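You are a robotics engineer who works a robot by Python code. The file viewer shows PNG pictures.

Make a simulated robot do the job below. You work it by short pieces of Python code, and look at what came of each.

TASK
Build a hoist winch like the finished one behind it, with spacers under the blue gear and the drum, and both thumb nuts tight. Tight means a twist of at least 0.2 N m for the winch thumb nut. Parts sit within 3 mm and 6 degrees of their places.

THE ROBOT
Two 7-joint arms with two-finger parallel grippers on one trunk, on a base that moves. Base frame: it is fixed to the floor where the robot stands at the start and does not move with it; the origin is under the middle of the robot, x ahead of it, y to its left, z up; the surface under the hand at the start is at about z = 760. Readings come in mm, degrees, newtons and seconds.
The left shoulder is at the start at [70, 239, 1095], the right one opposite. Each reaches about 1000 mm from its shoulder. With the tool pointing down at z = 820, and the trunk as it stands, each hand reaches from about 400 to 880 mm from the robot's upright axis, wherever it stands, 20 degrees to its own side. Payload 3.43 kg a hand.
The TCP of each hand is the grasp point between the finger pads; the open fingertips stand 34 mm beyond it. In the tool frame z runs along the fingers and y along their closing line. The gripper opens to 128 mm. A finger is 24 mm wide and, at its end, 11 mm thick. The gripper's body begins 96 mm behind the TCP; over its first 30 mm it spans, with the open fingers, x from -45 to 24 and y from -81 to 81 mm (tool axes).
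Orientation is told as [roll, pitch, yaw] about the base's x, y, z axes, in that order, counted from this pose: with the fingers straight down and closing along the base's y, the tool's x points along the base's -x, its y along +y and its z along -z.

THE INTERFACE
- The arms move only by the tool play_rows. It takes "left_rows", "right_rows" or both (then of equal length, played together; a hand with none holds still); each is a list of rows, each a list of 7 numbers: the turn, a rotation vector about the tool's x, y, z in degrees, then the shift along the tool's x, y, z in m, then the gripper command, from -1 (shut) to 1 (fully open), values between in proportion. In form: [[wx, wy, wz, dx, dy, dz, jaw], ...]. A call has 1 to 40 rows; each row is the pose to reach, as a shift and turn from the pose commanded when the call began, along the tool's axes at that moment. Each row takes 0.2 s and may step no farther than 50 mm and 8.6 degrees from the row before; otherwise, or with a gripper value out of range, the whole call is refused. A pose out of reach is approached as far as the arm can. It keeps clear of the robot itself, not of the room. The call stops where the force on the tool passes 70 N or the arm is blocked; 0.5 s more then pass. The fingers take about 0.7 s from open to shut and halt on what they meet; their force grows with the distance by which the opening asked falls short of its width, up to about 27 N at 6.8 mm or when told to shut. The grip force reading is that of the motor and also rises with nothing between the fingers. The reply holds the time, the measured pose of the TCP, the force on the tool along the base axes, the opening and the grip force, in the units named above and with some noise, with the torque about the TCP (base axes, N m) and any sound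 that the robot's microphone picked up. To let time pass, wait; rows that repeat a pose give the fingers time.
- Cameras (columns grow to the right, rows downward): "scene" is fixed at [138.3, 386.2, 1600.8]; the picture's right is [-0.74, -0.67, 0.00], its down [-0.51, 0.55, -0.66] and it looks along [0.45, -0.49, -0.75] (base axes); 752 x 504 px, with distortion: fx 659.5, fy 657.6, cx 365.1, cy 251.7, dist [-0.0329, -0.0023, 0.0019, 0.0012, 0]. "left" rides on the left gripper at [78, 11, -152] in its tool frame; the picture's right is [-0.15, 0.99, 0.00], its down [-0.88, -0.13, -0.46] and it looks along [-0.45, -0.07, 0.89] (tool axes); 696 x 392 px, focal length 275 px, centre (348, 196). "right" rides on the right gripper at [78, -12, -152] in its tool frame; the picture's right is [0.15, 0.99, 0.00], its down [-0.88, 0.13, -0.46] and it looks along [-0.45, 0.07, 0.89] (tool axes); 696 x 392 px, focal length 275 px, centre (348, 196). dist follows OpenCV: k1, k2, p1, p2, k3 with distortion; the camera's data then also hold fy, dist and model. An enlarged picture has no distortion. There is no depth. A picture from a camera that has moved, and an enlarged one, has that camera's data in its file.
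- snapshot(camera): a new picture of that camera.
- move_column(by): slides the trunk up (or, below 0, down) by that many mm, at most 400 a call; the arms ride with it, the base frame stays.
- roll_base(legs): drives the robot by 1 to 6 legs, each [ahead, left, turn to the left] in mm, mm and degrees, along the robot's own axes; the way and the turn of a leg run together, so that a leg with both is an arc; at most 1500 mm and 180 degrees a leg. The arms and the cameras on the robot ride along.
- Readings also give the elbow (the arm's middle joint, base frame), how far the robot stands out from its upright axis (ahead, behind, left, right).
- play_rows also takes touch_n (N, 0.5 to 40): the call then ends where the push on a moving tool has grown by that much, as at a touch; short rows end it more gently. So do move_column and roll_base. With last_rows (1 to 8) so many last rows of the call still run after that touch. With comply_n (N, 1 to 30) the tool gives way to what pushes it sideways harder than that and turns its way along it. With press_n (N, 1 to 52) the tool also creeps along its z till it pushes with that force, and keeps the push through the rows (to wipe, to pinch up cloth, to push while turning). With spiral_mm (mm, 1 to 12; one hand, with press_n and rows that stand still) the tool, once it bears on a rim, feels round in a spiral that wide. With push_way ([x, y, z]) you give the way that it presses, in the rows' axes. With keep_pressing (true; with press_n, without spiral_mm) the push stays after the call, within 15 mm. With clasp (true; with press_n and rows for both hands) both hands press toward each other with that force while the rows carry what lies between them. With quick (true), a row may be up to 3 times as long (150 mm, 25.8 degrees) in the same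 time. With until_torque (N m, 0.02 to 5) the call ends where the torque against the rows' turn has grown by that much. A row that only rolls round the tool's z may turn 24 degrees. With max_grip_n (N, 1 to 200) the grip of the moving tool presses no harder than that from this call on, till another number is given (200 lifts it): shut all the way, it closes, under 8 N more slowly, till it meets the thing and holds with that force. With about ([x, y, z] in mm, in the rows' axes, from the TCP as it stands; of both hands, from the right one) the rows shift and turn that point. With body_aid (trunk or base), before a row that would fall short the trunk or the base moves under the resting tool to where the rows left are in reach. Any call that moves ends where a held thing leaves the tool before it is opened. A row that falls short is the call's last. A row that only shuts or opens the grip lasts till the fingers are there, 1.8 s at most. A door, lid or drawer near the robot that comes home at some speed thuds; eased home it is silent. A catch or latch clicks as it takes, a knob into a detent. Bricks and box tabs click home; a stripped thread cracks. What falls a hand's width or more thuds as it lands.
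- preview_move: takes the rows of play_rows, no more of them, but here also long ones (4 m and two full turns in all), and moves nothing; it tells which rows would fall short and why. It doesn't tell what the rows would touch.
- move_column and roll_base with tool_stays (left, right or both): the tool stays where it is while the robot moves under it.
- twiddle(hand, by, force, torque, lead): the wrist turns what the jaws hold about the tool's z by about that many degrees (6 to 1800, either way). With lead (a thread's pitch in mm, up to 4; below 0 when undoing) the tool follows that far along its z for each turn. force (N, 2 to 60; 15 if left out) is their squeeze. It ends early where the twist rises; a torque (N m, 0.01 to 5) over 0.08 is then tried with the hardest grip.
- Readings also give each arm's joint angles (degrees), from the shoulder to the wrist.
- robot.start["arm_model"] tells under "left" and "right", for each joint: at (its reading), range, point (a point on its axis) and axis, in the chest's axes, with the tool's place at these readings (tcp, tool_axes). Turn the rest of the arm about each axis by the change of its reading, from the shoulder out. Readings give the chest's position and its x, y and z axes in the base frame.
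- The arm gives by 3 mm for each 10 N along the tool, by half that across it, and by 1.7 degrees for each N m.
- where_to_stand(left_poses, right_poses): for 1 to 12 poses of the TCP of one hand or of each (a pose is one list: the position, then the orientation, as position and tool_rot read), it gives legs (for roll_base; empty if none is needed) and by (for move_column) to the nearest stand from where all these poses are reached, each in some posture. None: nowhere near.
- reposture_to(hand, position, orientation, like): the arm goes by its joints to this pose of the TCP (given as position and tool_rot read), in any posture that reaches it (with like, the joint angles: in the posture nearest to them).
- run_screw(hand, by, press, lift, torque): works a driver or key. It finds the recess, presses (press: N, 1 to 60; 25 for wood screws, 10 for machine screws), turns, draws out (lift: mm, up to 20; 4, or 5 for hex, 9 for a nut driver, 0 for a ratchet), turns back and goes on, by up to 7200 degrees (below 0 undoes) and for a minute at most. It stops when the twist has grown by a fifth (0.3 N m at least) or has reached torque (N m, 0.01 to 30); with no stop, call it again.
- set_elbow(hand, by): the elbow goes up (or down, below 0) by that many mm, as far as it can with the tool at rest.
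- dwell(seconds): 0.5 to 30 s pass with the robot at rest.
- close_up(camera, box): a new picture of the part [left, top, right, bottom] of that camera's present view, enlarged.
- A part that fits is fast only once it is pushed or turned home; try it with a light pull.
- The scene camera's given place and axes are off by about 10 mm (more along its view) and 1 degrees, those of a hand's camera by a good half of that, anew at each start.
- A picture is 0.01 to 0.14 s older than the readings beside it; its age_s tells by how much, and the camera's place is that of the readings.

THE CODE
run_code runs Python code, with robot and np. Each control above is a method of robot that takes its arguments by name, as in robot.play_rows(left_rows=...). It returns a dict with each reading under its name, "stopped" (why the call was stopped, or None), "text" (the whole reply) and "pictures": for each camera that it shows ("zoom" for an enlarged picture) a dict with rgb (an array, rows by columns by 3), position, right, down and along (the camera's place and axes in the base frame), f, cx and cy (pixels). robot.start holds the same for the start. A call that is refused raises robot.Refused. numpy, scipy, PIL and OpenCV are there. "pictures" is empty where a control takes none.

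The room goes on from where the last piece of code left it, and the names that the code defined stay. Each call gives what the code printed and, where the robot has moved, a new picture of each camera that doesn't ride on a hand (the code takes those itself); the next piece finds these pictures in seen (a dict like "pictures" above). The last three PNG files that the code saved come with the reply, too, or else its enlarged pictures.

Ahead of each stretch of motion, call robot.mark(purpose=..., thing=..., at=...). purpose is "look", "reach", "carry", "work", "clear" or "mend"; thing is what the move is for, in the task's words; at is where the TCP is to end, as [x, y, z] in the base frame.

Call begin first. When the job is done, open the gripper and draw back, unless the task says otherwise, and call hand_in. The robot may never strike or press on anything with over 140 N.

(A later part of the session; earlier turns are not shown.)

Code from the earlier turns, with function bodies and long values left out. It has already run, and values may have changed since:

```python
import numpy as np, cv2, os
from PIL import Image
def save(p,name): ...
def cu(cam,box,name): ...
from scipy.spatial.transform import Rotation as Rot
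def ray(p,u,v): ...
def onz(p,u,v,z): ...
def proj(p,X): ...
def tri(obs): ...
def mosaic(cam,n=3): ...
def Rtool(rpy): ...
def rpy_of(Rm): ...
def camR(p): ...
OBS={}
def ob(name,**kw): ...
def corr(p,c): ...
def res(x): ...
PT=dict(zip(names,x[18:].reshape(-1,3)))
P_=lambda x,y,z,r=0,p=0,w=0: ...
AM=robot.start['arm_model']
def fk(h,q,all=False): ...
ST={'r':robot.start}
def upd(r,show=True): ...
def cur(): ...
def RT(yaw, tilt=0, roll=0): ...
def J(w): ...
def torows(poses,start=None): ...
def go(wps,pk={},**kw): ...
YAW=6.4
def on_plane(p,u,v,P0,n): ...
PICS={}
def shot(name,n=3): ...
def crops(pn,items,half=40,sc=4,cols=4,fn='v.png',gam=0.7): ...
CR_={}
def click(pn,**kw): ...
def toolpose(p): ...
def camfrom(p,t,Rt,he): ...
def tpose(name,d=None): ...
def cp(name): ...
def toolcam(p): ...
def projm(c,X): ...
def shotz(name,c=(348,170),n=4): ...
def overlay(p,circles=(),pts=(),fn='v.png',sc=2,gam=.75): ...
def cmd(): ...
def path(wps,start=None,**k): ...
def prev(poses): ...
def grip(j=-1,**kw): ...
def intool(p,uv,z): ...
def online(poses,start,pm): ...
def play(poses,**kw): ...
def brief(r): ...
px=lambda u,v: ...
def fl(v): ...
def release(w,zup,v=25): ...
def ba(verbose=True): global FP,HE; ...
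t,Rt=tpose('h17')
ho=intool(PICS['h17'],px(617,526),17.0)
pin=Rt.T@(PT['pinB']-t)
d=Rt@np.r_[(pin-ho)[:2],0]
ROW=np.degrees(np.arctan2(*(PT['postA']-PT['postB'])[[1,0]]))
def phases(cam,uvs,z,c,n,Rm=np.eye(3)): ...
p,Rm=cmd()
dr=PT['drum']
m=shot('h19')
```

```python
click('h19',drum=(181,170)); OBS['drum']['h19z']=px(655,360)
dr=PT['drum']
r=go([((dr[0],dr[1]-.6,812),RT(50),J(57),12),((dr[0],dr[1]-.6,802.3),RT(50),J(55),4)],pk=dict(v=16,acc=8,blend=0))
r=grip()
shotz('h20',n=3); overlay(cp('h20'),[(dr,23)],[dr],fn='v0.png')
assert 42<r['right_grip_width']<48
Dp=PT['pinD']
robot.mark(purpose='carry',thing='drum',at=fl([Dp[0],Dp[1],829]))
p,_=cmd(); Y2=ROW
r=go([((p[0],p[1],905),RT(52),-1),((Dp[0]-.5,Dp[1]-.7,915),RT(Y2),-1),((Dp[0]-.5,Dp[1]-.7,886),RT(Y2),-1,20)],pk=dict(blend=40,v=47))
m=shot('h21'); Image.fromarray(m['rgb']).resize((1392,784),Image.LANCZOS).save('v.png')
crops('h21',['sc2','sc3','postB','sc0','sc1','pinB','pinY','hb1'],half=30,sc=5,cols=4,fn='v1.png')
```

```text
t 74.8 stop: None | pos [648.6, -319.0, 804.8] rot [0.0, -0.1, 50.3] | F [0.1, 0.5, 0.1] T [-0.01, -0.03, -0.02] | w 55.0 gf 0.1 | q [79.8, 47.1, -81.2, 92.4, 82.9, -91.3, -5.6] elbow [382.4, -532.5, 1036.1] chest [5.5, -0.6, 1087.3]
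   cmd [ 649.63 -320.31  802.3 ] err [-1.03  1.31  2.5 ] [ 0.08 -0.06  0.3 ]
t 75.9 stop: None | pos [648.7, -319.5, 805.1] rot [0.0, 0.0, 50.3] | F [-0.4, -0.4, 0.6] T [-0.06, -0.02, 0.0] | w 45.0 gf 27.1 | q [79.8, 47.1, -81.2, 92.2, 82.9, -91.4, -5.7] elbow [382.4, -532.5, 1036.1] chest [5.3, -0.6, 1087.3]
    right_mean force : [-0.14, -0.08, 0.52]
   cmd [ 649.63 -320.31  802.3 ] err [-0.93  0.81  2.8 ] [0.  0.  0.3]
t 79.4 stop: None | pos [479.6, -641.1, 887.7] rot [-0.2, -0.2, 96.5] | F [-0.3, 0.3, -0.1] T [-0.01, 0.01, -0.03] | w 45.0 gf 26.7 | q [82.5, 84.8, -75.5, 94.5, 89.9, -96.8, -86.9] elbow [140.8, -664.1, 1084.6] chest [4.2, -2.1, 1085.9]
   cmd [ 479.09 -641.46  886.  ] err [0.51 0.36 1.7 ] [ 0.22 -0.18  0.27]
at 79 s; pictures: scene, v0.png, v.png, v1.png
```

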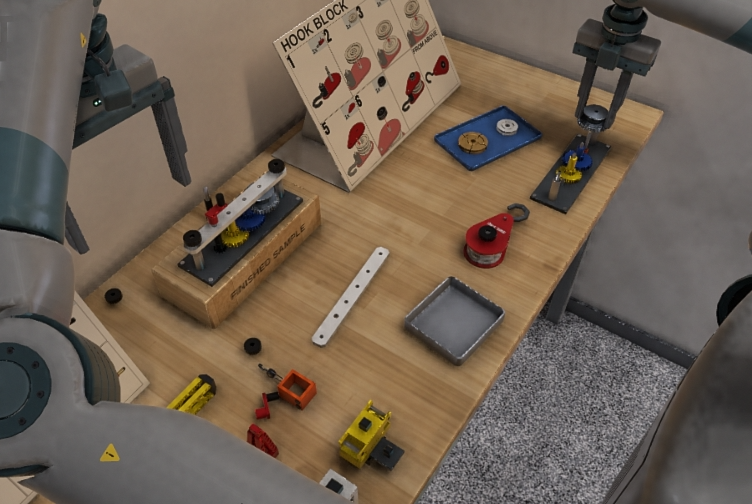

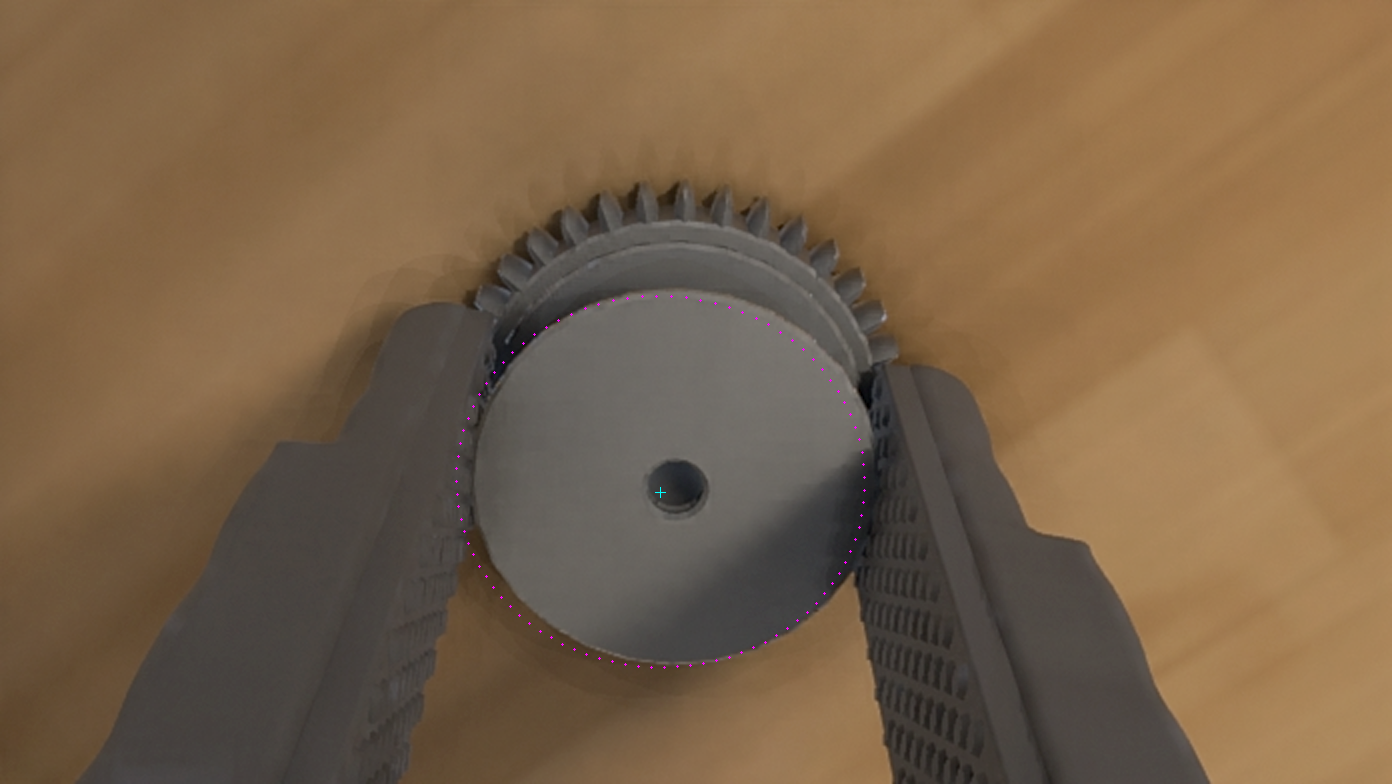

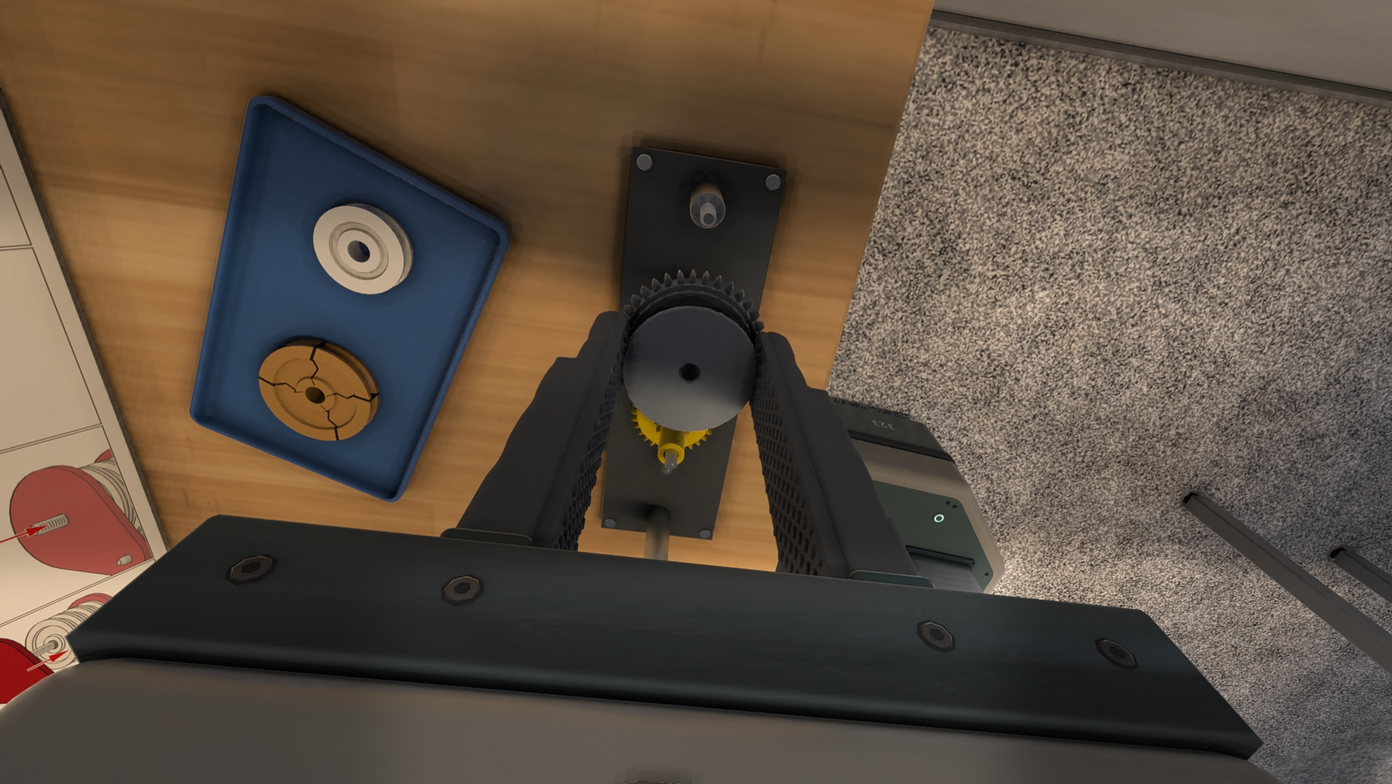

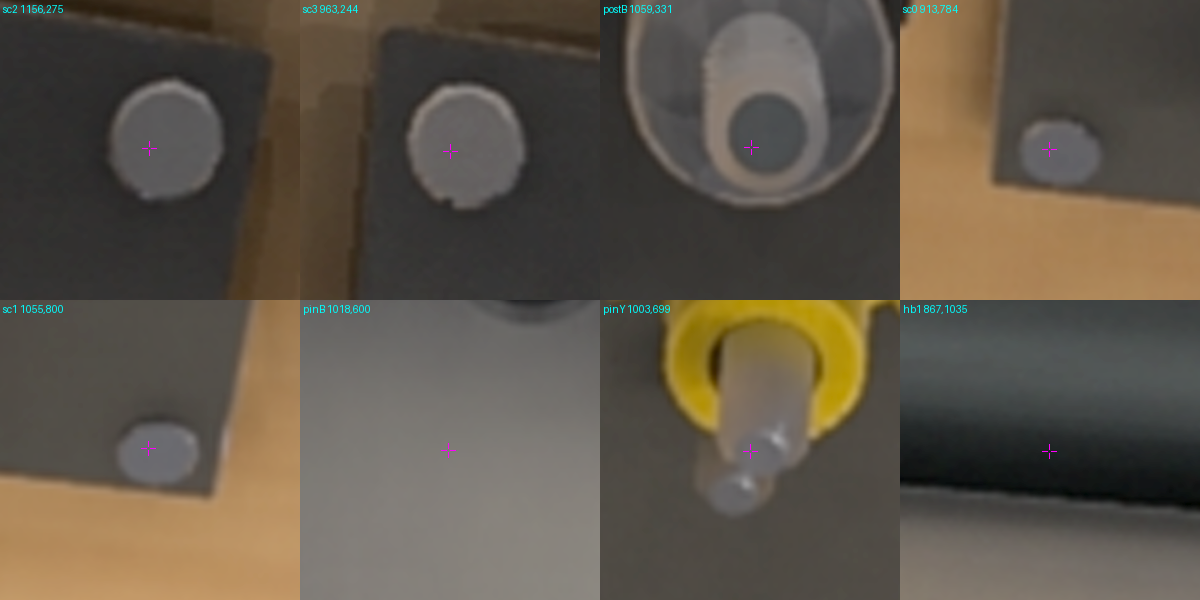

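```python
click('h21',sc2=(166,141),sc3=(466,147),postB=(768,133),sc0=(1060,153),sc1=(158,454),pinY=(765,453))
OBS.setdefault('stub',{})['h21']=tuple(CR_['h21']['c']['pinY']+(np.array([733-600,495-300])-150)/5)
SD=ba()
for n in ['postA','stub','pinY','pinB','pinD','postB','sc0']: print(n,PT[n],SD[n])
shotz('h22',n=3)
t,Rt=tpose('h21'); ho=intool(PICS['h20'],px(677,489),16.0); pin=Rt.T@(PT['pinD']-t)
print('tool',t,'held',ho,'pin',pin); d=Rt@np.r_[(pin-ho)[:2],0]; print('shift',d)
overlay(toolcam(PICS['h22']),[(ho,23),(ho+[0,0,18.5],23),(ho+[0,0,24],28.5)],[ho],fn='v0.png',gam=.6)
print('drum',phases(toolcam(PICS['h20']),[(643,183),(684,181),(727,185),(767,197),(805,217),(837,241),(603,192),(563,207)],41,ho,36,Rt))
print('blue small',phases(cp('h15'),[(660,325),(700,337),(731,367),(620,337),(588,367)],774,onz(cp('h15'),*px(657,490),796.4),12))
```

```text
cost 45.6 HE [-0.26  3.54 -0.72  0.41 -0.01  0.49] sd [0.45 0.21 1.05 0.07 0.05 0.04] FP [11.62  0.91 33.97]
  h5 [ 0.3  -0.47 -0.16 -0.01 -0.01 -0.01]
  h6 [-0.56 -0.28 -0.43  0.01 -0.   -0.01]
  h7 [-0.71 -0.63 -0.3  -0.01  0.   -0.01]
  h9 [-0.54  0.23  0.52  0.01  0.01  0.04]
postA [ 463.33 -494.39  834.65] [0.38 0.27 1.09]
stub [ 468.33 -538.17  783.77] [0.37 0.24 1.1 ]
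pinY [ 471.64 -569.51  823.68] [0.37 0.24 1.09]
pinB [ 475.58 -605.25  823.71] [0.38 0.24 1.1 ]
pinD [ 479.45 -640.96  823.7 ] [0.39 0.25 1.1 ]
postB [ 484.26 -685.27  834.68] [0.39 0.29 1.11]
sc0 [ 492.37 -481.15  769.09] [0.38 0.26 1.1 ]
tool [ 479.52 -640.4   887.25] held [ 0.2   0.21 16.  ] pin [ 0.71  0.37 63.54]
shift [-0.1  -0.53 -0.  ]
drum [[28.74 28.68 28.78 28.76 28.67 28.69 28.78 29.02]
 [ 0.65  0.68  0.66  0.66  0.62  0.63  0.63  0.65]]
blue small [[11.87 11.48 10.94 11.39 10.91]
 [ 0.26  0.42  0.48  0.1   0.07]]
at 79 s; pictures: v0.png
```

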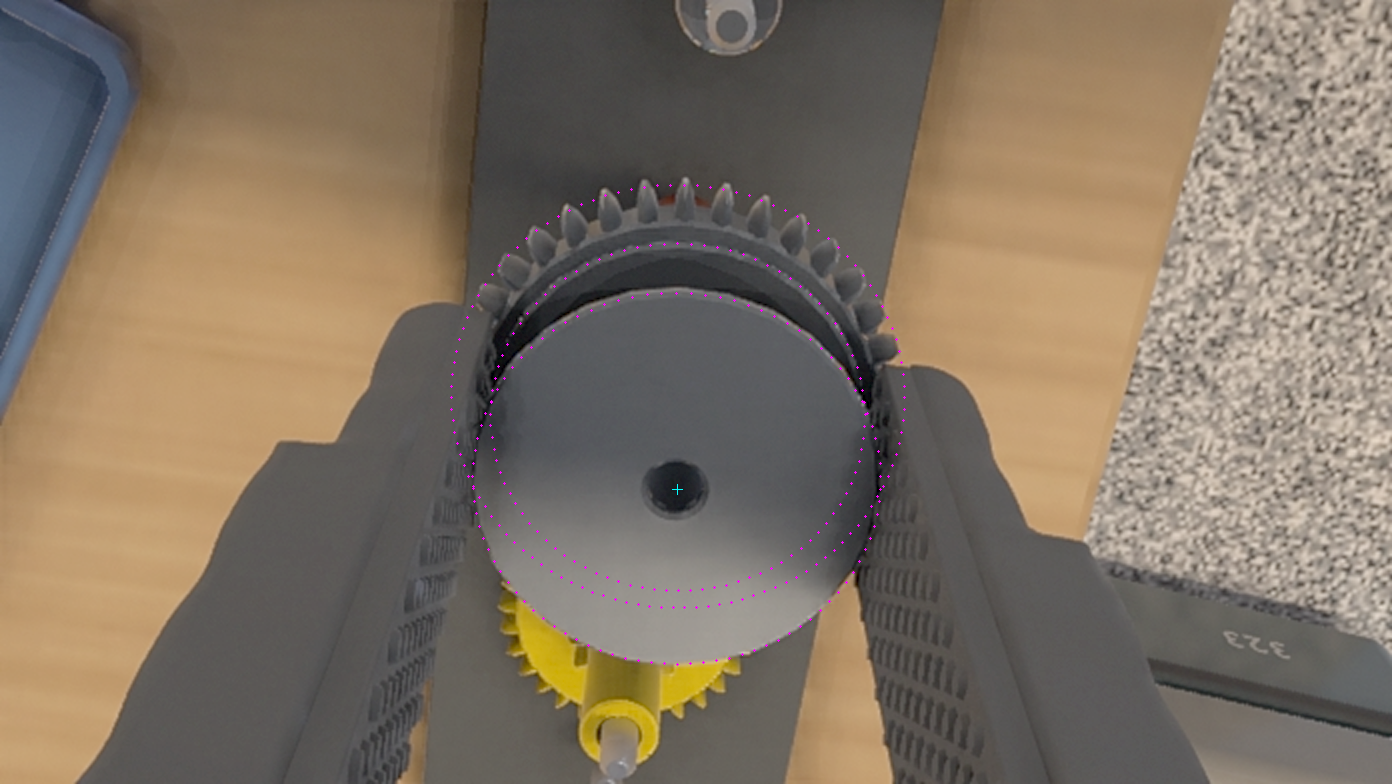

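```python
p,Rm=cmd(); p=p+[-.1,-.5,0]; Rm=RT(ROW-4.1)
r=go([((p[0],p[1],874),Rm,-1,8),((p[0],p[1],840),Rm,-1,5),((p[0],p[1],826),Rm,-1,2.5)],pk=dict(acc=6,blend=0),touch_n=8)
shotz('h23',n=2.5); overlay(cp('h23'),pts=[PT['pinB'],PT['pinY'],PT['postB'],PT['pinD']],gam=.6)
sc_=cu('scene',[520,100,640,220],'v1.png')
```

```text
t 83.1 stop: None | pos [478.9, -640.6, 829.1] rot [-0.5, 0.0, 92.2] | F [4.5, 0.4, 4.0] T [0.01, -0.03, 0.05] | w 45.0 gf 27.2 | q [76.5, 85.3, -78.1, 95.2, 88.5, -87.9, -82.4] elbow [135.3, -664.7, 1079.8] chest [4.5, -1.9, 1086.0]
   cmd [ 478.99 -641.96  826.  ] err [-0.09  1.36  3.1 ] [ 0.02 -0.5   0.07]
at 83 s; pictures: scene, v.png, v1.png
```

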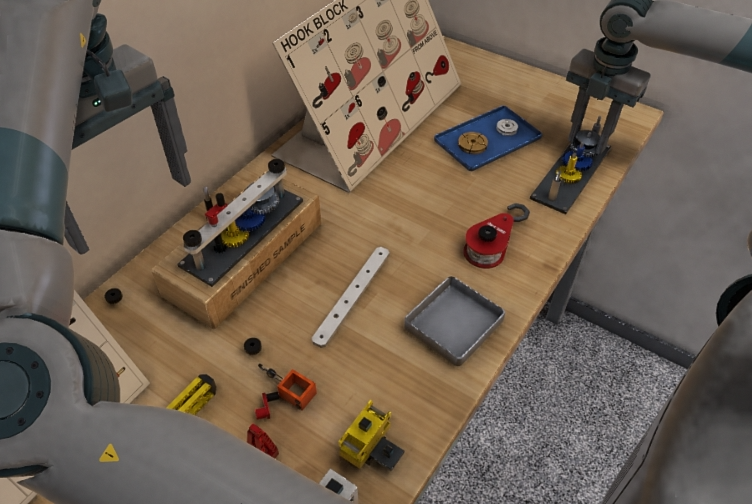

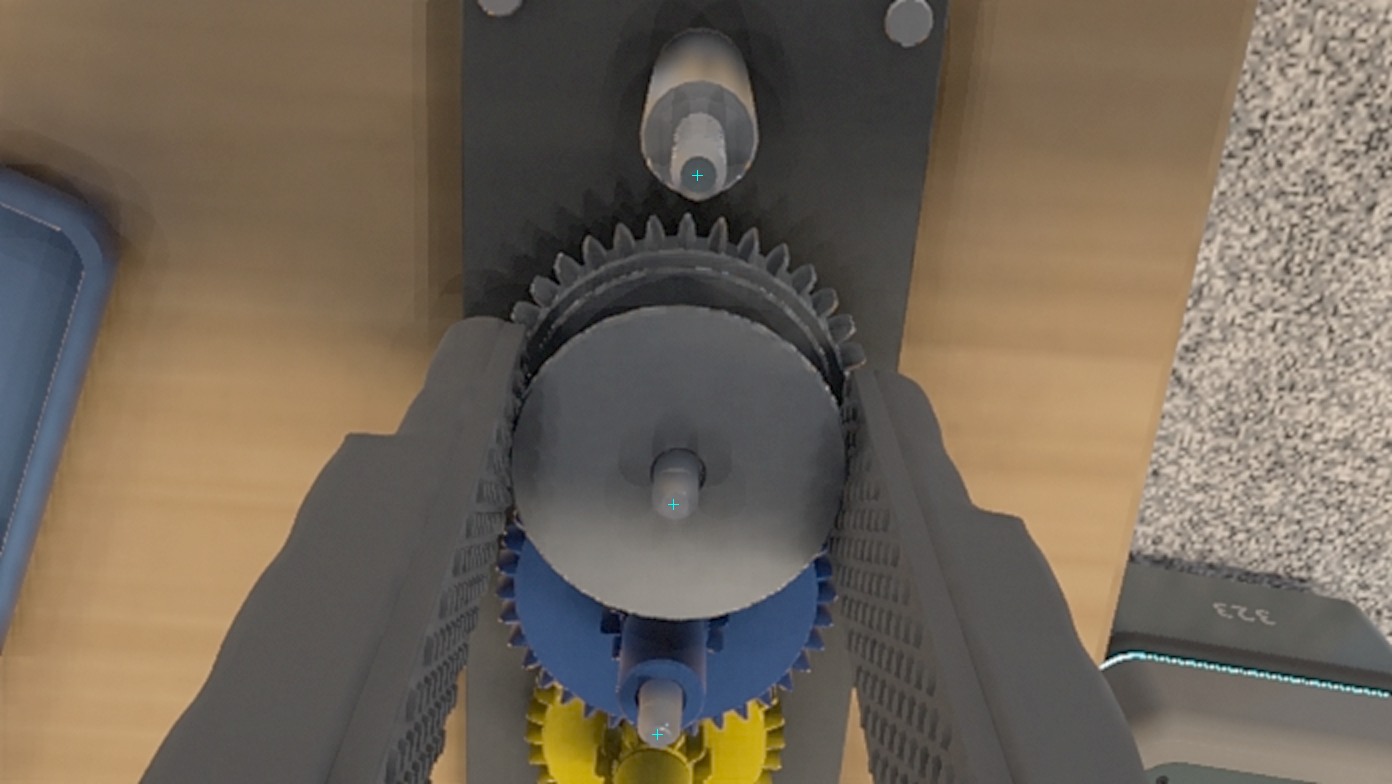

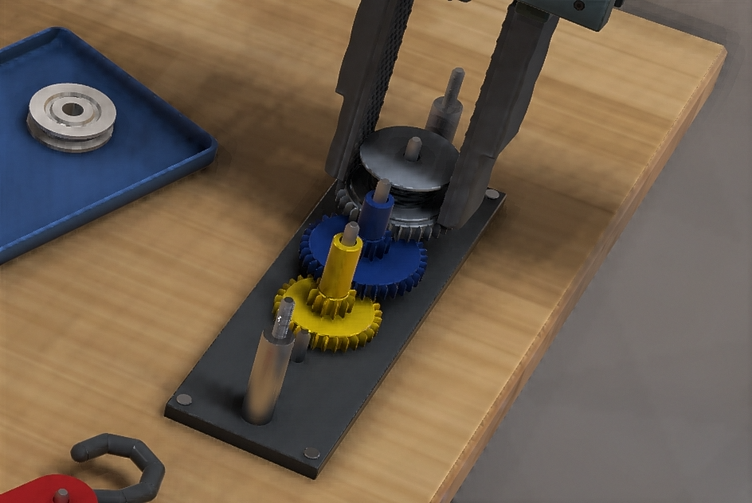

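```python
def shots(name,c,n=6,cam='scene'):
    W,H=(752/n,504/n) if cam=='scene' else (696/n,392/n)
    z=dict(robot.close_up(camera=cam,box=[c[0]-W/2,c[1]-H/2,c[0]+W/2,c[1]+H/2])['pictures']['zoom']); z['cam']=cam; PICS[name]=z; return z
shots('sc1',(272,402),n=10); overlay(cp('sc1'),fn='v0.png')
shots('ss1',(212,212),n=10); overlay(cp('ss1'),fn='v1.png')
a=PICS['L']['rgb'][0:110,870:1020]; Image.fromarray(a).resize((1200,880),Image.BICUBIC).save('v2.png')
print(ST['r']['left_position'],ST['r']['left_tool_rot'],ST['r']['robot x, y, heading'],ST['r']['stands out'])
```

```text
[690.0, 160.5, 1119.3] [0.0, 0.1, 0.0] [-3.0, -0.7, 0.1] [748.0, 299.0, 450.0, 741.0]
at 83 s; pictures: v0.png, v1.png, v2.png
```

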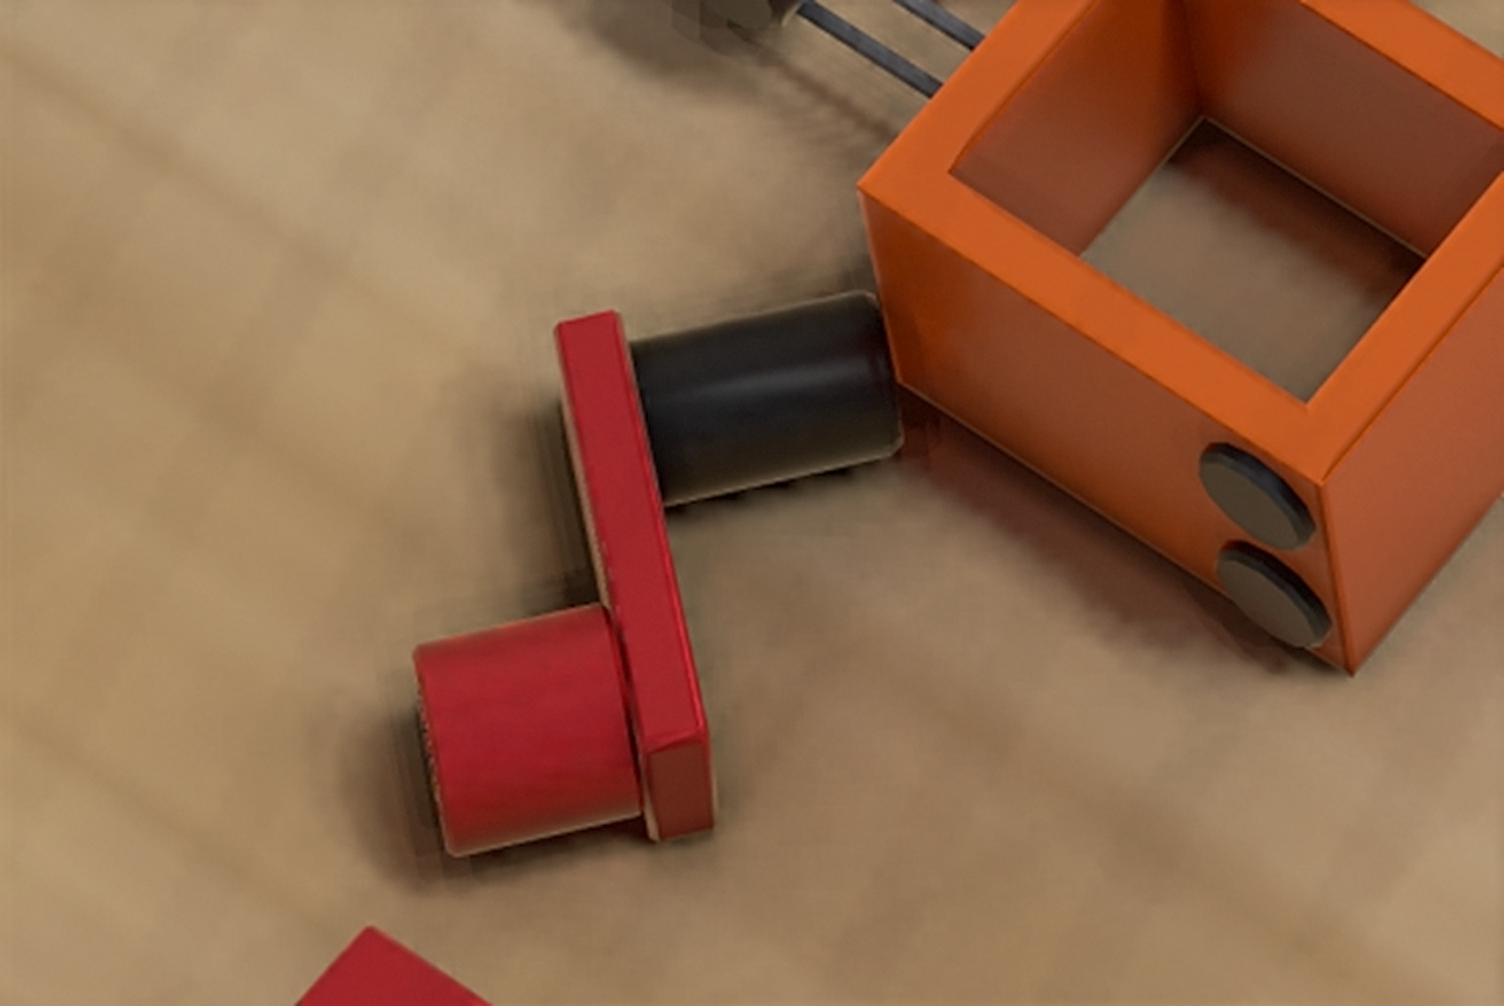

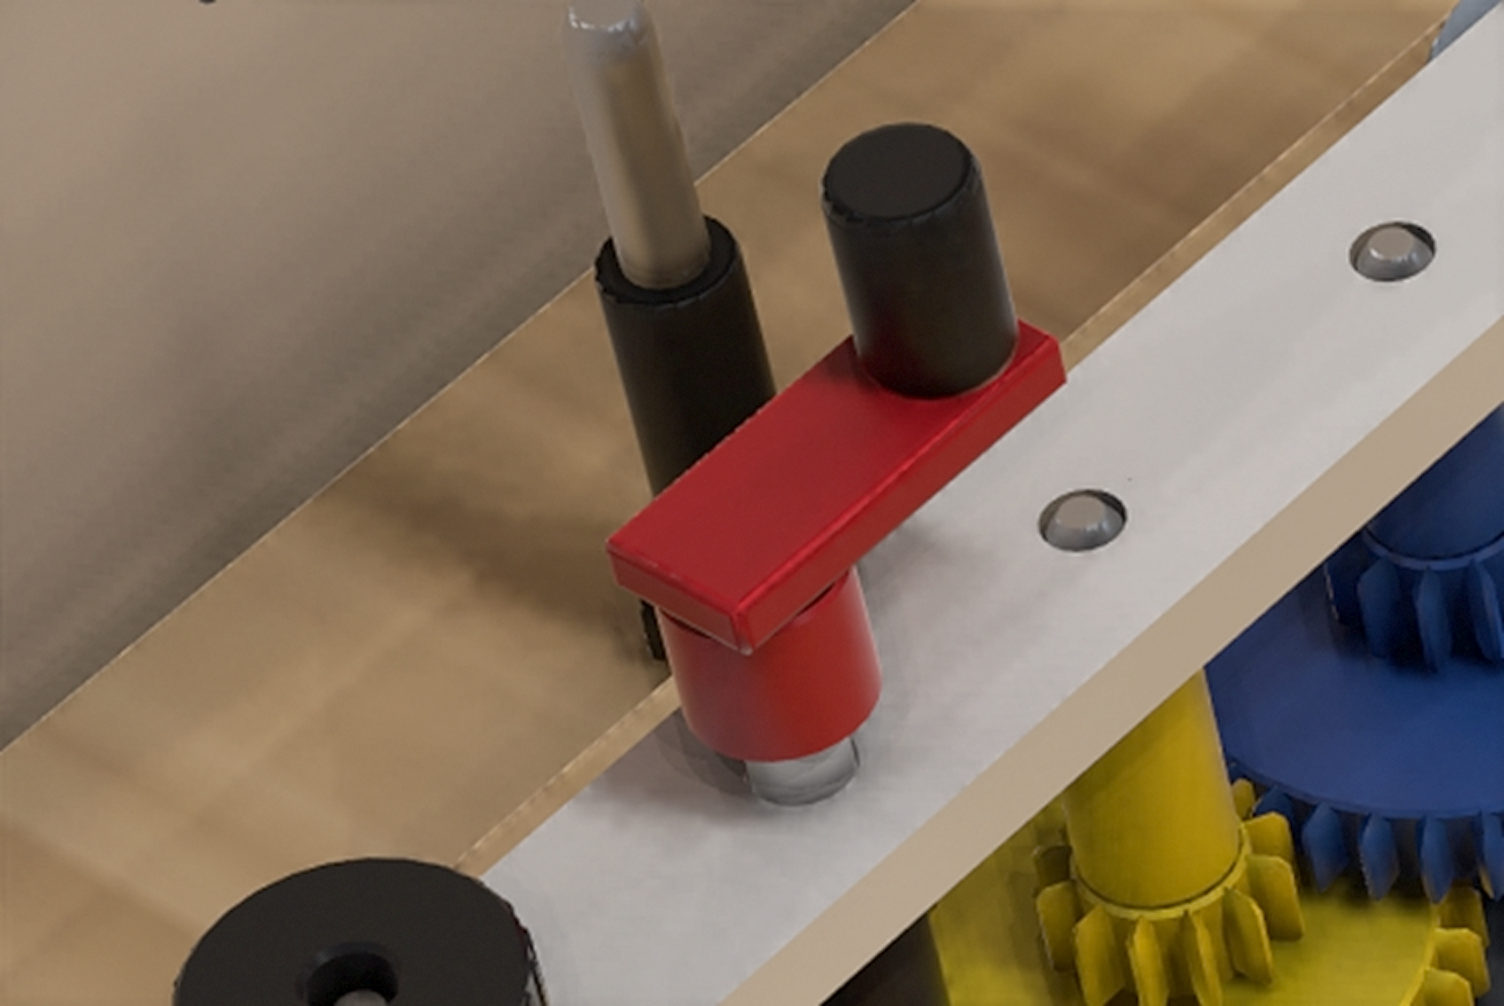

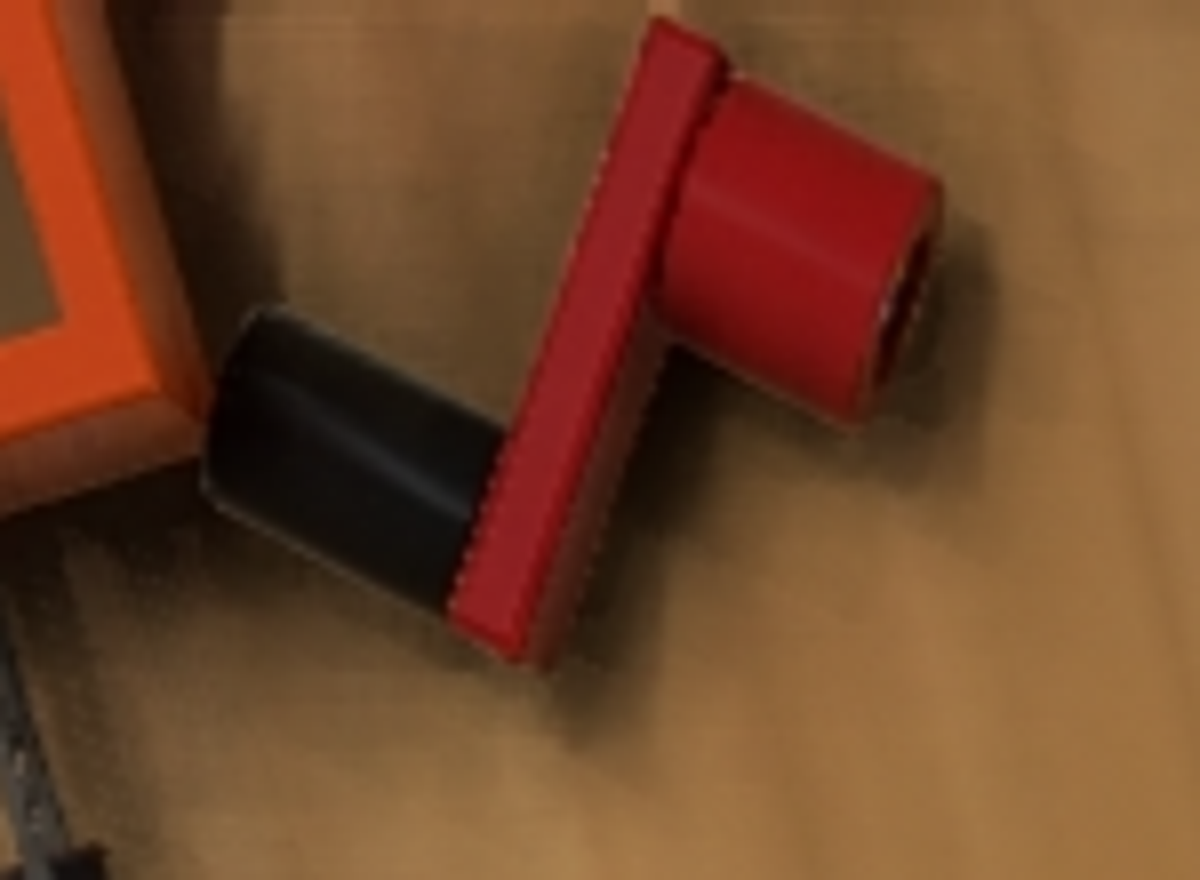

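```python
s1=cp('sc1'); L_=cp('L'); R_=cp('R'); lp=lambda u,v:(870+(u+.5)/8-.5,(v+.5)/8-.5)
K={}
for n,a,b in [('knob_under',(556,324),(518,663)),('knob_top',(617,311),(447,612)),('hub_under',(648,752),(725,55)),('hub_top',(704,735),(655,15)),
              ('hubend',(432,748),(903,305)),('knobend',(888,372),(230,400)),('or_top',(860,189),(160,392)),('or_bot',(903,383),(205,450))]:
    K[n],e=tri([(s1,*px(*a)),(L_,*lp(*b))]); print(n,K[n],e)
print('orange other corner',onz(s1,*px(1325,484),K['or_top'][2]),onz(s1,*px(1353,676),760.5))
s2=cp('ss1')
print('sample hole Y',onz(s2,*px(1083,520),895), 'crank knob top z?',[onz(s2,*px(900,172),z) for z in (935,940,945)])
print(PT['snA'],PT['snB'],PT['sbD'],PT['pinion'],PT['nut1'],PT['nut2'],PT['ss0'])
```

```text
knob_under [570.54 127.62 772.87] [0.1, 0.1]
knob_top [567.37 124.09 773.9 ] [0.2, 0.2]
hub_under [540.9  146.71 772.82] [0.2, 0.2]
hub_top [538.49 143.14 773.43] [0.1, 0.1]
hubend [554.71 155.19 768.66] [0.1, 0.1]
knobend [553.26 111.99 765.14] [0.2, 0.2]
or_top [554.8  110.26 786.81] [0.0, 0.0]
or_bot [555.   109.34 758.36] [0.6, 0.6]
orange other corner [513.1  105.37 786.81] [512.7  106.11 760.5 ]
sample hole Y [775.4  -15.79 895.  ] crank knob top z? [array([778.33,  -9.1 , 935.  ]), array([773.6,  -6.2, 940. ]), array([768.88,  -3.29, 945.  ])]
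[767.65  59.31 908.49] [ 789.65 -132.37  908.38] [784.19 -87.59 894.51] [913.53 -67.64 828.21] [640.93  81.19 775.53] [883.63 162.59 775.56] [797.17  72.29 839.45]
at 83 s; pictures: none, as the robot has not moved
```

```python
tcm=toolcam(PICS['h21'])
print('rail ends',onz(tcm,218*1.5,516*1.5,-96),onz(tcm,1141*1.5,611*1.5,-96))
shots('sg',(600,70),n=3.5); c=cp('sg'); t,Rt=cur()
box=[t+Rt@[x_,y_,z_] for x_ in (-45,24) for y_ in (-70,70) for z_ in (-96,-126)]
overlay(c,pts=box+[t+Rt@[0,0,-236],t+Rt@[-50,0,-236],t+Rt@[0,-50,-236]],fn='v0.png')
print('baseboard',[onz(cp('h21'),u*1.5,v*1.5,0) for u,v in ((935,26),(1390,106))], 'edge',[onz(cp('h4'),u*1.5,v*1.5,760.5) for u,v in ((63,2),(215,515),(1390,208))])
m_=AM['right']; LO,HI=np.array(m_['range']).T
AX=[np.array(a)/np.linalg.norm(a) for a in m_['axis']]; PP=[np.array(p) for p in m_['point']]
def fkj(q):
    Rm=np.eye(3); t=np.zeros(3); ax=[];pt=[]
    for i in range(7):
        ax.append(Rm@AX[i]); pt.append(Rm@PP[i]+t)
        Ri=cv2.Rodrigues(AX[i]*np.radians(q[i]-m_['at'][i]))[0]; t=t+Rm@(PP[i]-Ri@PP[i]); Rm=Rm@Ri
    p=Rm@m_['tcp']+t; ax=np.array(ax);pt=np.array(pt)
    return p,Rm@np.array(m_['tool_axes']).T,np.r_[np.cross(ax,p-pt).T,ax.T*300],pt
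def ik(p,Rm,q0,it=60):
    q=np.array(q0,float)
    for k in range(it):
        a,Ra,Jm,pt=fkj(q); e=np.r_[p-a,300*cv2.Rodrigues(Rm@Ra.T)[0].ravel()]
        Ji=Jm.T@np.linalg.inv(Jm@Jm.T+100*np.eye(6)); g=(1/np.maximum(q-LO,1)**2-1/np.maximum(HI-q,1)**2)*600*(k<it-8)
        dq=np.degrees(Ji@e)+(np.eye(7)-np.linalg.pinv(Jm)@Jm)@np.clip(g,-4,4); q=np.clip(q+np.clip(dq,-10,10),LO,HI)
    a,Ra,Jm,pt=fkj(q); e=np.r_[p-a,300*cv2.Rodrigues(Rm@Ra.T)[0].ravel()]
    return q,np.linalg.norm(e),min((q-LO).min(),(HI-q).min()),pt
def tip2tcp(tip,Rm): return np.array(tip,float)-34*Rm[:,2]
POS={'pinion':((913.5,-67.6,787),RT(10,14)),'pin_pl':((468,-538,795),RT(-45,14)),'br':((595,-95,762),RT(102)),'br_pl':((474,-590,850),RT(96)),
 'nut1':((641,81,762),RT(10)),'nut2':((883.6,162.6,763),RT(10,10)),'postB':((484,-685,825),RT(0)),'postA':((463,-494,825),RT(0)),
 'crank':((556,140,768),RT(57,30)),'crank_pl':((468,-549,845),RT(6.2,-60))}
def evalstand(sx,sy,h,dz=0):
    Rz=Rot.from_euler('z',h,degrees=True).as_matrix(); o=np.array([sx,sy,1088+dz])+Rz@[8,0,0]; out={}
    for n,(tip,Rm) in POS.items():
        p=Rz.T@(tip2tcp(tip,Rm)-o); best=None
        for q0 in ([90,40,-90,90,90,-85,20],[120,60,-110,90,90,-70,20],[90,90,-90,90,90,-85,-60]):
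            q,e,mg,pt=ik(p,Rz.T@Rm,q0)
            s=mg if e<2 else -e
            if best is None or s>best[0]: best=(s,q,Rz@pt[3]+o)
        out[n]=best
    return out
for st in [(100,0,15),(120,0,10),(130,0,6),(100,0,25),(120,-40,20),(110,40,15),(130,-30,15)]:
    o_=evalstand(*st); print(st,{n:round(v[0]) for n,v in o_.items()})
```

```text
rail ends [ 22.21 -64.77 -96.  ] [ 22.17  65.03 -96.  ]
Traceback (most recent call last):
  File "code39", line 4, in <module>
    shots('sg',(600,70),n=3.5); c=cp('sg'); t,Rt=cur()
    ~~~~~^^^^^^^^^^^^^^^^^^^^^
  File "code37", line 4, in shots
    z=dict(robot.close_up(camera=cam,box=[c[0]-W/2,c[1]-H/2,c[0]+W/2,c[1]+H/2])['pictures']['zoom']); z['cam']=cam; PICS[name]=z; return z
           ~~~~~~~~~~~~~~^^^^^^^^^^^^^^^^^^^^^^^^^^^^^^^^^^^^^^^^^^^^^^^^^^^^^^
Refused: -2.0 is not a number from 0 to 504
at 83 s; pictures: none, as the robot has not moved
```

```python
shots('sg',(610,75),n=3.5); c=cp('sg'); t,Rt=cur()
box=[t+Rt@[x_,y_,z_] for x_ in (-45,24) for y_ in (-66,66) for z_ in (-96,-126)]
overlay(c,pts=box+[t+Rt@[0,0,-236],t+Rt@[-50,0,-236],t+Rt@[0,-50,-236]],fn='v0.png')
print('baseboard',[onz(cp('h21'),u*1.5,v*1.5,0) for u,v in ((935,26),(1390,106))], 'edge',[onz(cp('h4'),u*1.5,v*1.5,760.5) for u,v in ((63,2),(215,515),(1390,208))])
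m_=AM['right']; LO,HI=np.array(m_['range']).T
AX=[np.array(a)/np.linalg.norm(a) for a in m_['axis']]; PP=[np.array(p) for p in m_['point']]
def fkj(q):
    Rm=np.eye(3); t=np.zeros(3); ax=[];pt=[]
    for i in range(7):
        ax.append(Rm@AX[i]); pt.append(Rm@PP[i]+t)
        Ri=cv2.Rodrigues(AX[i]*np.radians(q[i]-m_['at'][i]))[0]; t=t+Rm@(PP[i]-Ri@PP[i]); Rm=Rm@Ri
    p=Rm@m_['tcp']+t; ax=np.array(ax);pt=np.array(pt)
    return p,Rm@np.array(m_['tool_axes']).T,np.r_[np.cross(ax,p-pt).T,ax.T*300],pt
def ik(p,Rm,q0,it=60):
    q=np.array(q0,float)
    for k in range(it):
        a,Ra,Jm,pt=fkj(q); e=np.r_[p-a,300*cv2.Rodrigues(Rm@Ra.T)[0].ravel()]
        Ji=Jm.T@np.linalg.inv(Jm@Jm.T+100*np.eye(6)); g=(1/np.maximum(q-LO,1)**2-1/np.maximum(HI-q,1)**2)*600*(k<it-8)
        dq=np.degrees(Ji@e)+(np.eye(7)-np.linalg.pinv(Jm)@Jm)@np.clip(g,-4,4); q=np.clip(q+np.clip(dq,-10,10),LO,HI)
    a,Ra,Jm,pt=fkj(q); e=np.r_[p-a,300*cv2.Rodrigues(Rm@Ra.T)[0].ravel()]
    return q,np.linalg.norm(e),min((q-LO).min(),(HI-q).min()),pt
def tip2tcp(tip,Rm): return np.array(tip,float)-34*Rm[:,2]
POS={'pinion':((913.5,-67.6,787),RT(10,14)),'pin_pl':((468,-538,795),RT(-45,14)),'br':((595,-95,762),RT(102)),'br_pl':((474,-590,850),RT(96)),
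 'nut1':((641,81,762),RT(10)),'nut2':((883.6,162.6,763),RT(10,10)),'postB':((484,-685,825),RT(0)),'postA':((463,-494,825),RT(0)),
 'crank':((556,140,768),RT(57,30)),'crank_pl':((468,-549,845),RT(6.2,-60))}
def evalstand(sx,sy,h,dz=0):
    Rz=Rot.from_euler('z',h,degrees=True).as_matrix(); o=np.array([sx,sy,1088+dz])+Rz@[8,0,0]; out={}
    for n,(tip,Rm) in POS.items():
        p=Rz.T@(tip2tcp(tip,Rm)-o); best=None
        for q0 in ([90,40,-90,90,90,-85,20],[120,60,-110,90,90,-70,20],[90,90,-90,90,90,-85,-60]):
            q,e,mg,pt=ik(p,Rz.T@Rm,q0)
            s=mg if e<2 else -e
            if best is None or s>best[0]: best=(s,q,Rz@pt[3]+o)
        out[n]=best
    return out
for st in [(100,0,15),(120,0,10),(130,0,6),(100,0,25),(120,-40,20),(110,40,15),(130,-30,15)]:
    o_=evalstand(*st); print(st,{n:round(v[0]) for n,v in o_.items()})
```

```text
baseboard [array([ 162.55, -931.45,    0.  ]), array([ -625.12, -1018.46,     0.  ])] edge [array([ 426.07, -891.37,  760.5 ]), array([ 700.44, -864.63,  760.5 ]), array([ 354.84, -281.89,  760.5 ])]
(100, 0, 15) {'pinion': 42, 'pin_pl': 5, 'br': 13, 'br_pl': 25, 'nut1': 36, 'nut2': 31, 'postB': 26, 'postA': 9, 'crank': 8, 'crank_pl': -97}
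(120, 0, 10) {'pinion': 43, 'pin_pl': 3, 'br': 13, 'br_pl': 23, 'nut1': 37, 'nut2': 24, 'postB': 31, 'postA': 8, 'crank': 9, 'crank_pl': -54}
(130, 0, 6) {'pinion': 44, 'pin_pl': 3, 'br': 15, 'br_pl': 22, 'nut1': 36, 'nut2': 19, 'postB': 30, 'postA': 7, 'crank': 11, 'crank_pl': -29}
(100, 0, 25) {'pinion': 42, 'pin_pl': 6, 'br': 6, 'br_pl': 9, 'nut1': 27, 'nut2': 42, 'postB': 13, 'postA': 9, 'crank': 1, 'crank_pl': 6}
(120, -40, 20) {'pinion': 42, 'pin_pl': -22, 'br': 8, 'br_pl': 15, 'nut1': 33, 'nut2': 35, 'postB': 16, 'postA': 1, 'crank': 7, 'crank_pl': -32}
(110, 40, 15) {'pinion': 42, 'pin_pl': 10, 'br': 9, 'br_pl': 23, 'nut1': 30, 'nut2': 37, 'postB': 26, 'postA': 14, 'crank': 2, 'crank_pl': -120}
(130, -30, 15) {'pinion': 43, 'pin_pl': -18, 'br': 10, 'br_pl': 17, 'nut1': 35, 'nut2': 29, 'postB': 22, 'postA': 2, 'crank': 8, 'crank_pl': -95}
at 83 s; pictures: v0.png
```

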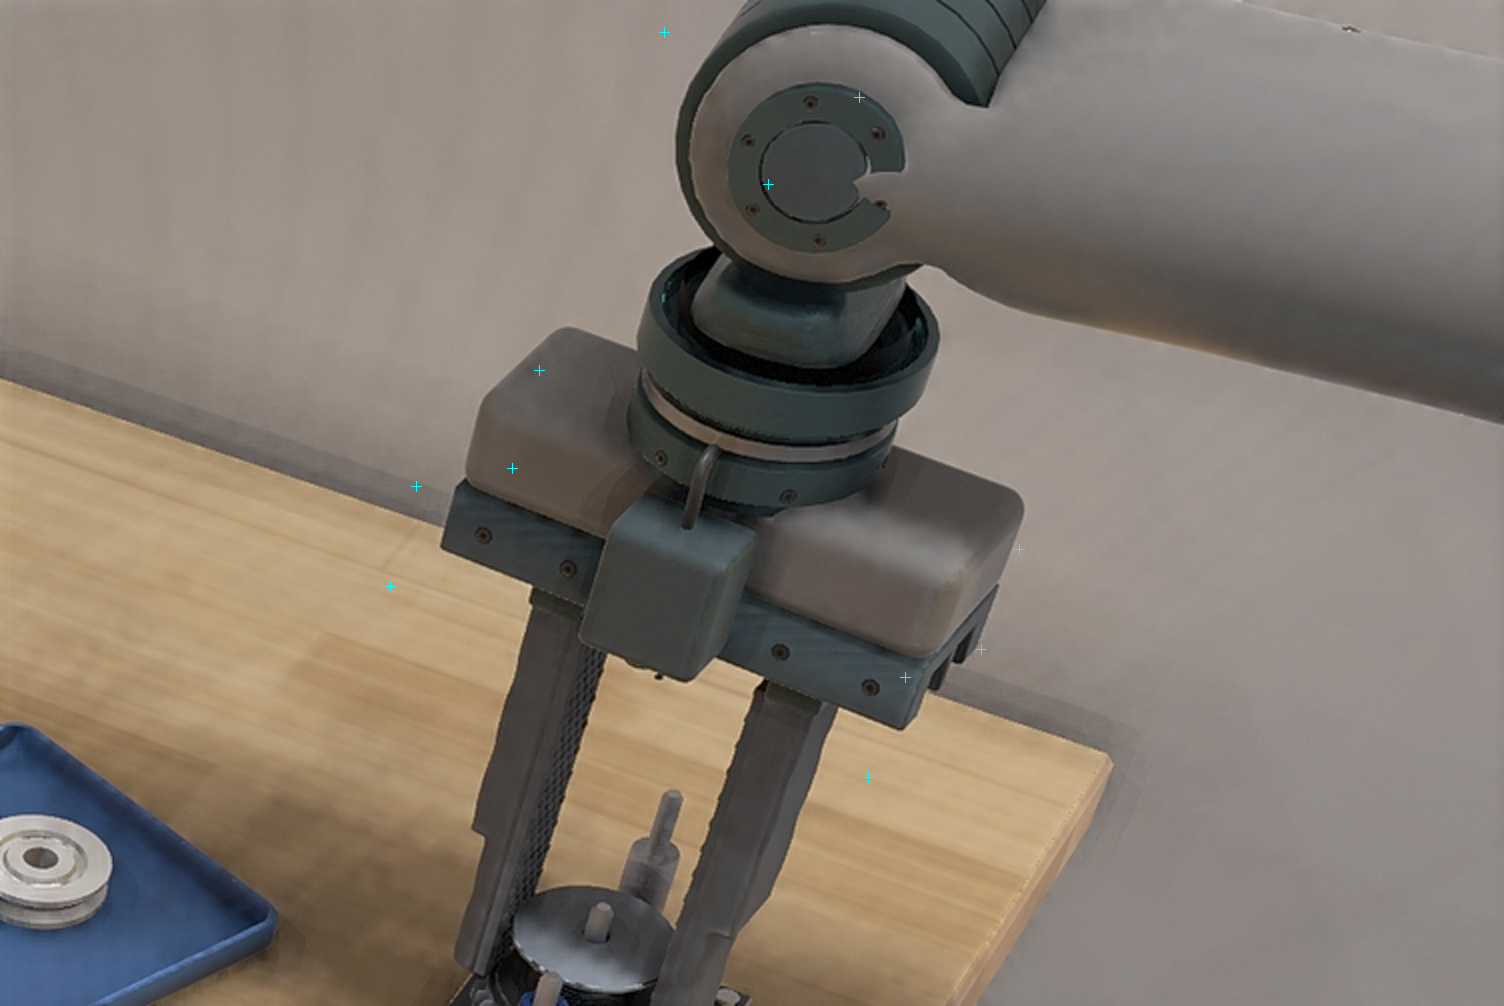

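```python
POS.pop('crank_pl',None); POS['pinion']=((913.5,-67.6,787),RT(10,12)); POS['nut2']=((883.6,162.6,763),RT(12,9)); POS['pin_pl']=((468,-538,795),RT(-45,12))
for st in [(60,0,10),(80,0,10),(80,30,10),(100,30,6),(50,20,15),(70,20,15),(90,50,6),(100,0,6)]:
    o_=evalstand(*st); print(st,{n:round(v[0]) for n,v in o_.items()},'elbow bend',o_['nut2'][1][3].round(),o_['pinion'][1][3].round())
def bestik(tip,Rm,st,dz=0,n=10):
    sx,sy,h=st; Rz=Rot.from_euler('z',h,degrees=True).as_matrix(); o=np.array([sx,sy,1088+dz])+Rz@[8,0,0]
    p=Rz.T@(tip2tcp(tip,Rm)-o); rs=np.random.RandomState(0); out=[]
    for i in range(n):
        q0=np.array([90,60,-90,90,90,-85,20])+rs.randn(7)*[25,25,30,20,50,20,80]
        q,e,mg,pt=ik(p,Rz.T@Rm,np.clip(q0,LO+5,HI-5)); out.append((mg if e<2 else -e,q.round(),(Rz@pt[3]+o).round()))
    return max(out,key=lambda a:a[0])
for yw in (6,36,66,96,126,156,186,216,246,276,306,336):
    print(yw,bestik((468,-538,845),RT(yw,-60),(80,20,10),n=6))
```

```text
(60, 0, 10) {'pinion': 44, 'pin_pl': 11, 'br': 24, 'br_pl': 26, 'nut1': 37, 'nut2': 8, 'postB': 29, 'postA': 15, 'crank': 17} elbow bend 10.0 58.0
(80, 0, 10) {'pinion': 44, 'pin_pl': 9, 'br': 20, 'br_pl': 27, 'nut1': 38, 'nut2': 17, 'postB': 30, 'postA': 12, 'crank': 14} elbow bend 33.0 65.0
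(80, 30, 10) {'pinion': 43, 'pin_pl': 13, 'br': 19, 'br_pl': 28, 'nut1': 38, 'nut2': 24, 'postB': 30, 'postA': 16, 'crank': 11} elbow bend 42.0 67.0
(100, 30, 6) {'pinion': 44, 'pin_pl': 12, 'br': 18, 'br_pl': 26, 'nut1': 38, 'nut2': 19, 'postB': 29, 'postA': 15, 'crank': 11} elbow bend 42.0 68.0
(50, 20, 15) {'pinion': 43, 'pin_pl': 15, 'br': 21, 'br_pl': 29, 'nut1': 38, 'nut2': 27, 'postB': 31, 'postA': 18, 'crank': 12} elbow bend 37.0 64.0
(70, 20, 15) {'pinion': 42, 'pin_pl': 12, 'br': 17, 'br_pl': 28, 'nut1': 38, 'nut2': 30, 'postB': 31, 'postA': 15, 'crank': 9} elbow bend 46.0 70.0
(90, 50, 6) {'pinion': 44, 'pin_pl': 16, 'br': 19, 'br_pl': 26, 'nut1': 38, 'nut2': 21, 'postB': 28, 'postA': 19, 'crank': 10} elbow bend 43.0 66.0
(100, 0, 6) {'pinion': 44, 'pin_pl': 8, 'br': 20, 'br_pl': 26, 'nut1': 36, 'nut2': 13, 'postB': 29, 'postA': 11, 'crank': 14} elbow bend 33.0 66.0
6 (np.float64(-34.419862685557355), array([ 118.,   72., -147.,   86.,  113., -115.,   11.]), array([ 407., -572., 1137.]))
36 (np.float64(-37.768847913615076), array([ 121.,   69., -147.,  106.,   97., -115.,    4.]), array([ 417., -563., 1153.]))
66 (np.float64(-56.33210600142002), array([ 123.,   71., -147.,  128.,   78., -115.,   -2.]), array([ 407., -570., 1151.]))
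96 (np.float64(-88.44080913688931), array([ 110.,   83., -138.,  144.,   45., -115.,  -24.]), array([ 341., -606., 1091.]))
126 (np.float64(-130.53097828285337), array([  74.,  107., -113.,  144.,    4., -106.,  -59.]), array([ 169., -631., 1103.]))
156 (np.float64(-72.07530970108841), array([  43.,  126., -105.,  144.,  149.,   58.,  130.]), array([ 101., -591., 1247.]))
186 (np.float64(6.230323876459181), array([  77.,  141., -111.,  132.,  136.,   -3.,  120.]), array([ -58., -546., 1147.]))
216 (np.float64(11.680091845886949), array([  91.,  135., -108.,  111.,  -34.,   47.,  -83.]), array([ -29., -570., 1073.]))
246 (np.float64(25.643602649716996), array([ 100.,  121., -109.,   91.,  -35.,   81.,  -96.]), array([  71., -612., 1042.]))
276 (np.float64(14.035941787701788), array([  84.,  103., -105.,   74.,  150., -101.,   60.]), array([ 204., -632., 1088.]))
306 (np.float64(-24.968344437175567), array([  81.,   90., -101.,   67.,  137., -115.,   44.]), array([ 301., -618., 1078.]))
336 (np.float64(-50.27880744193349), array([ 112.,   78., -138.,   71.,  126., -115.,   24.]), array([ 372., -592., 1108.]))
at 83 s; pictures: none, as the robot has not moved
```

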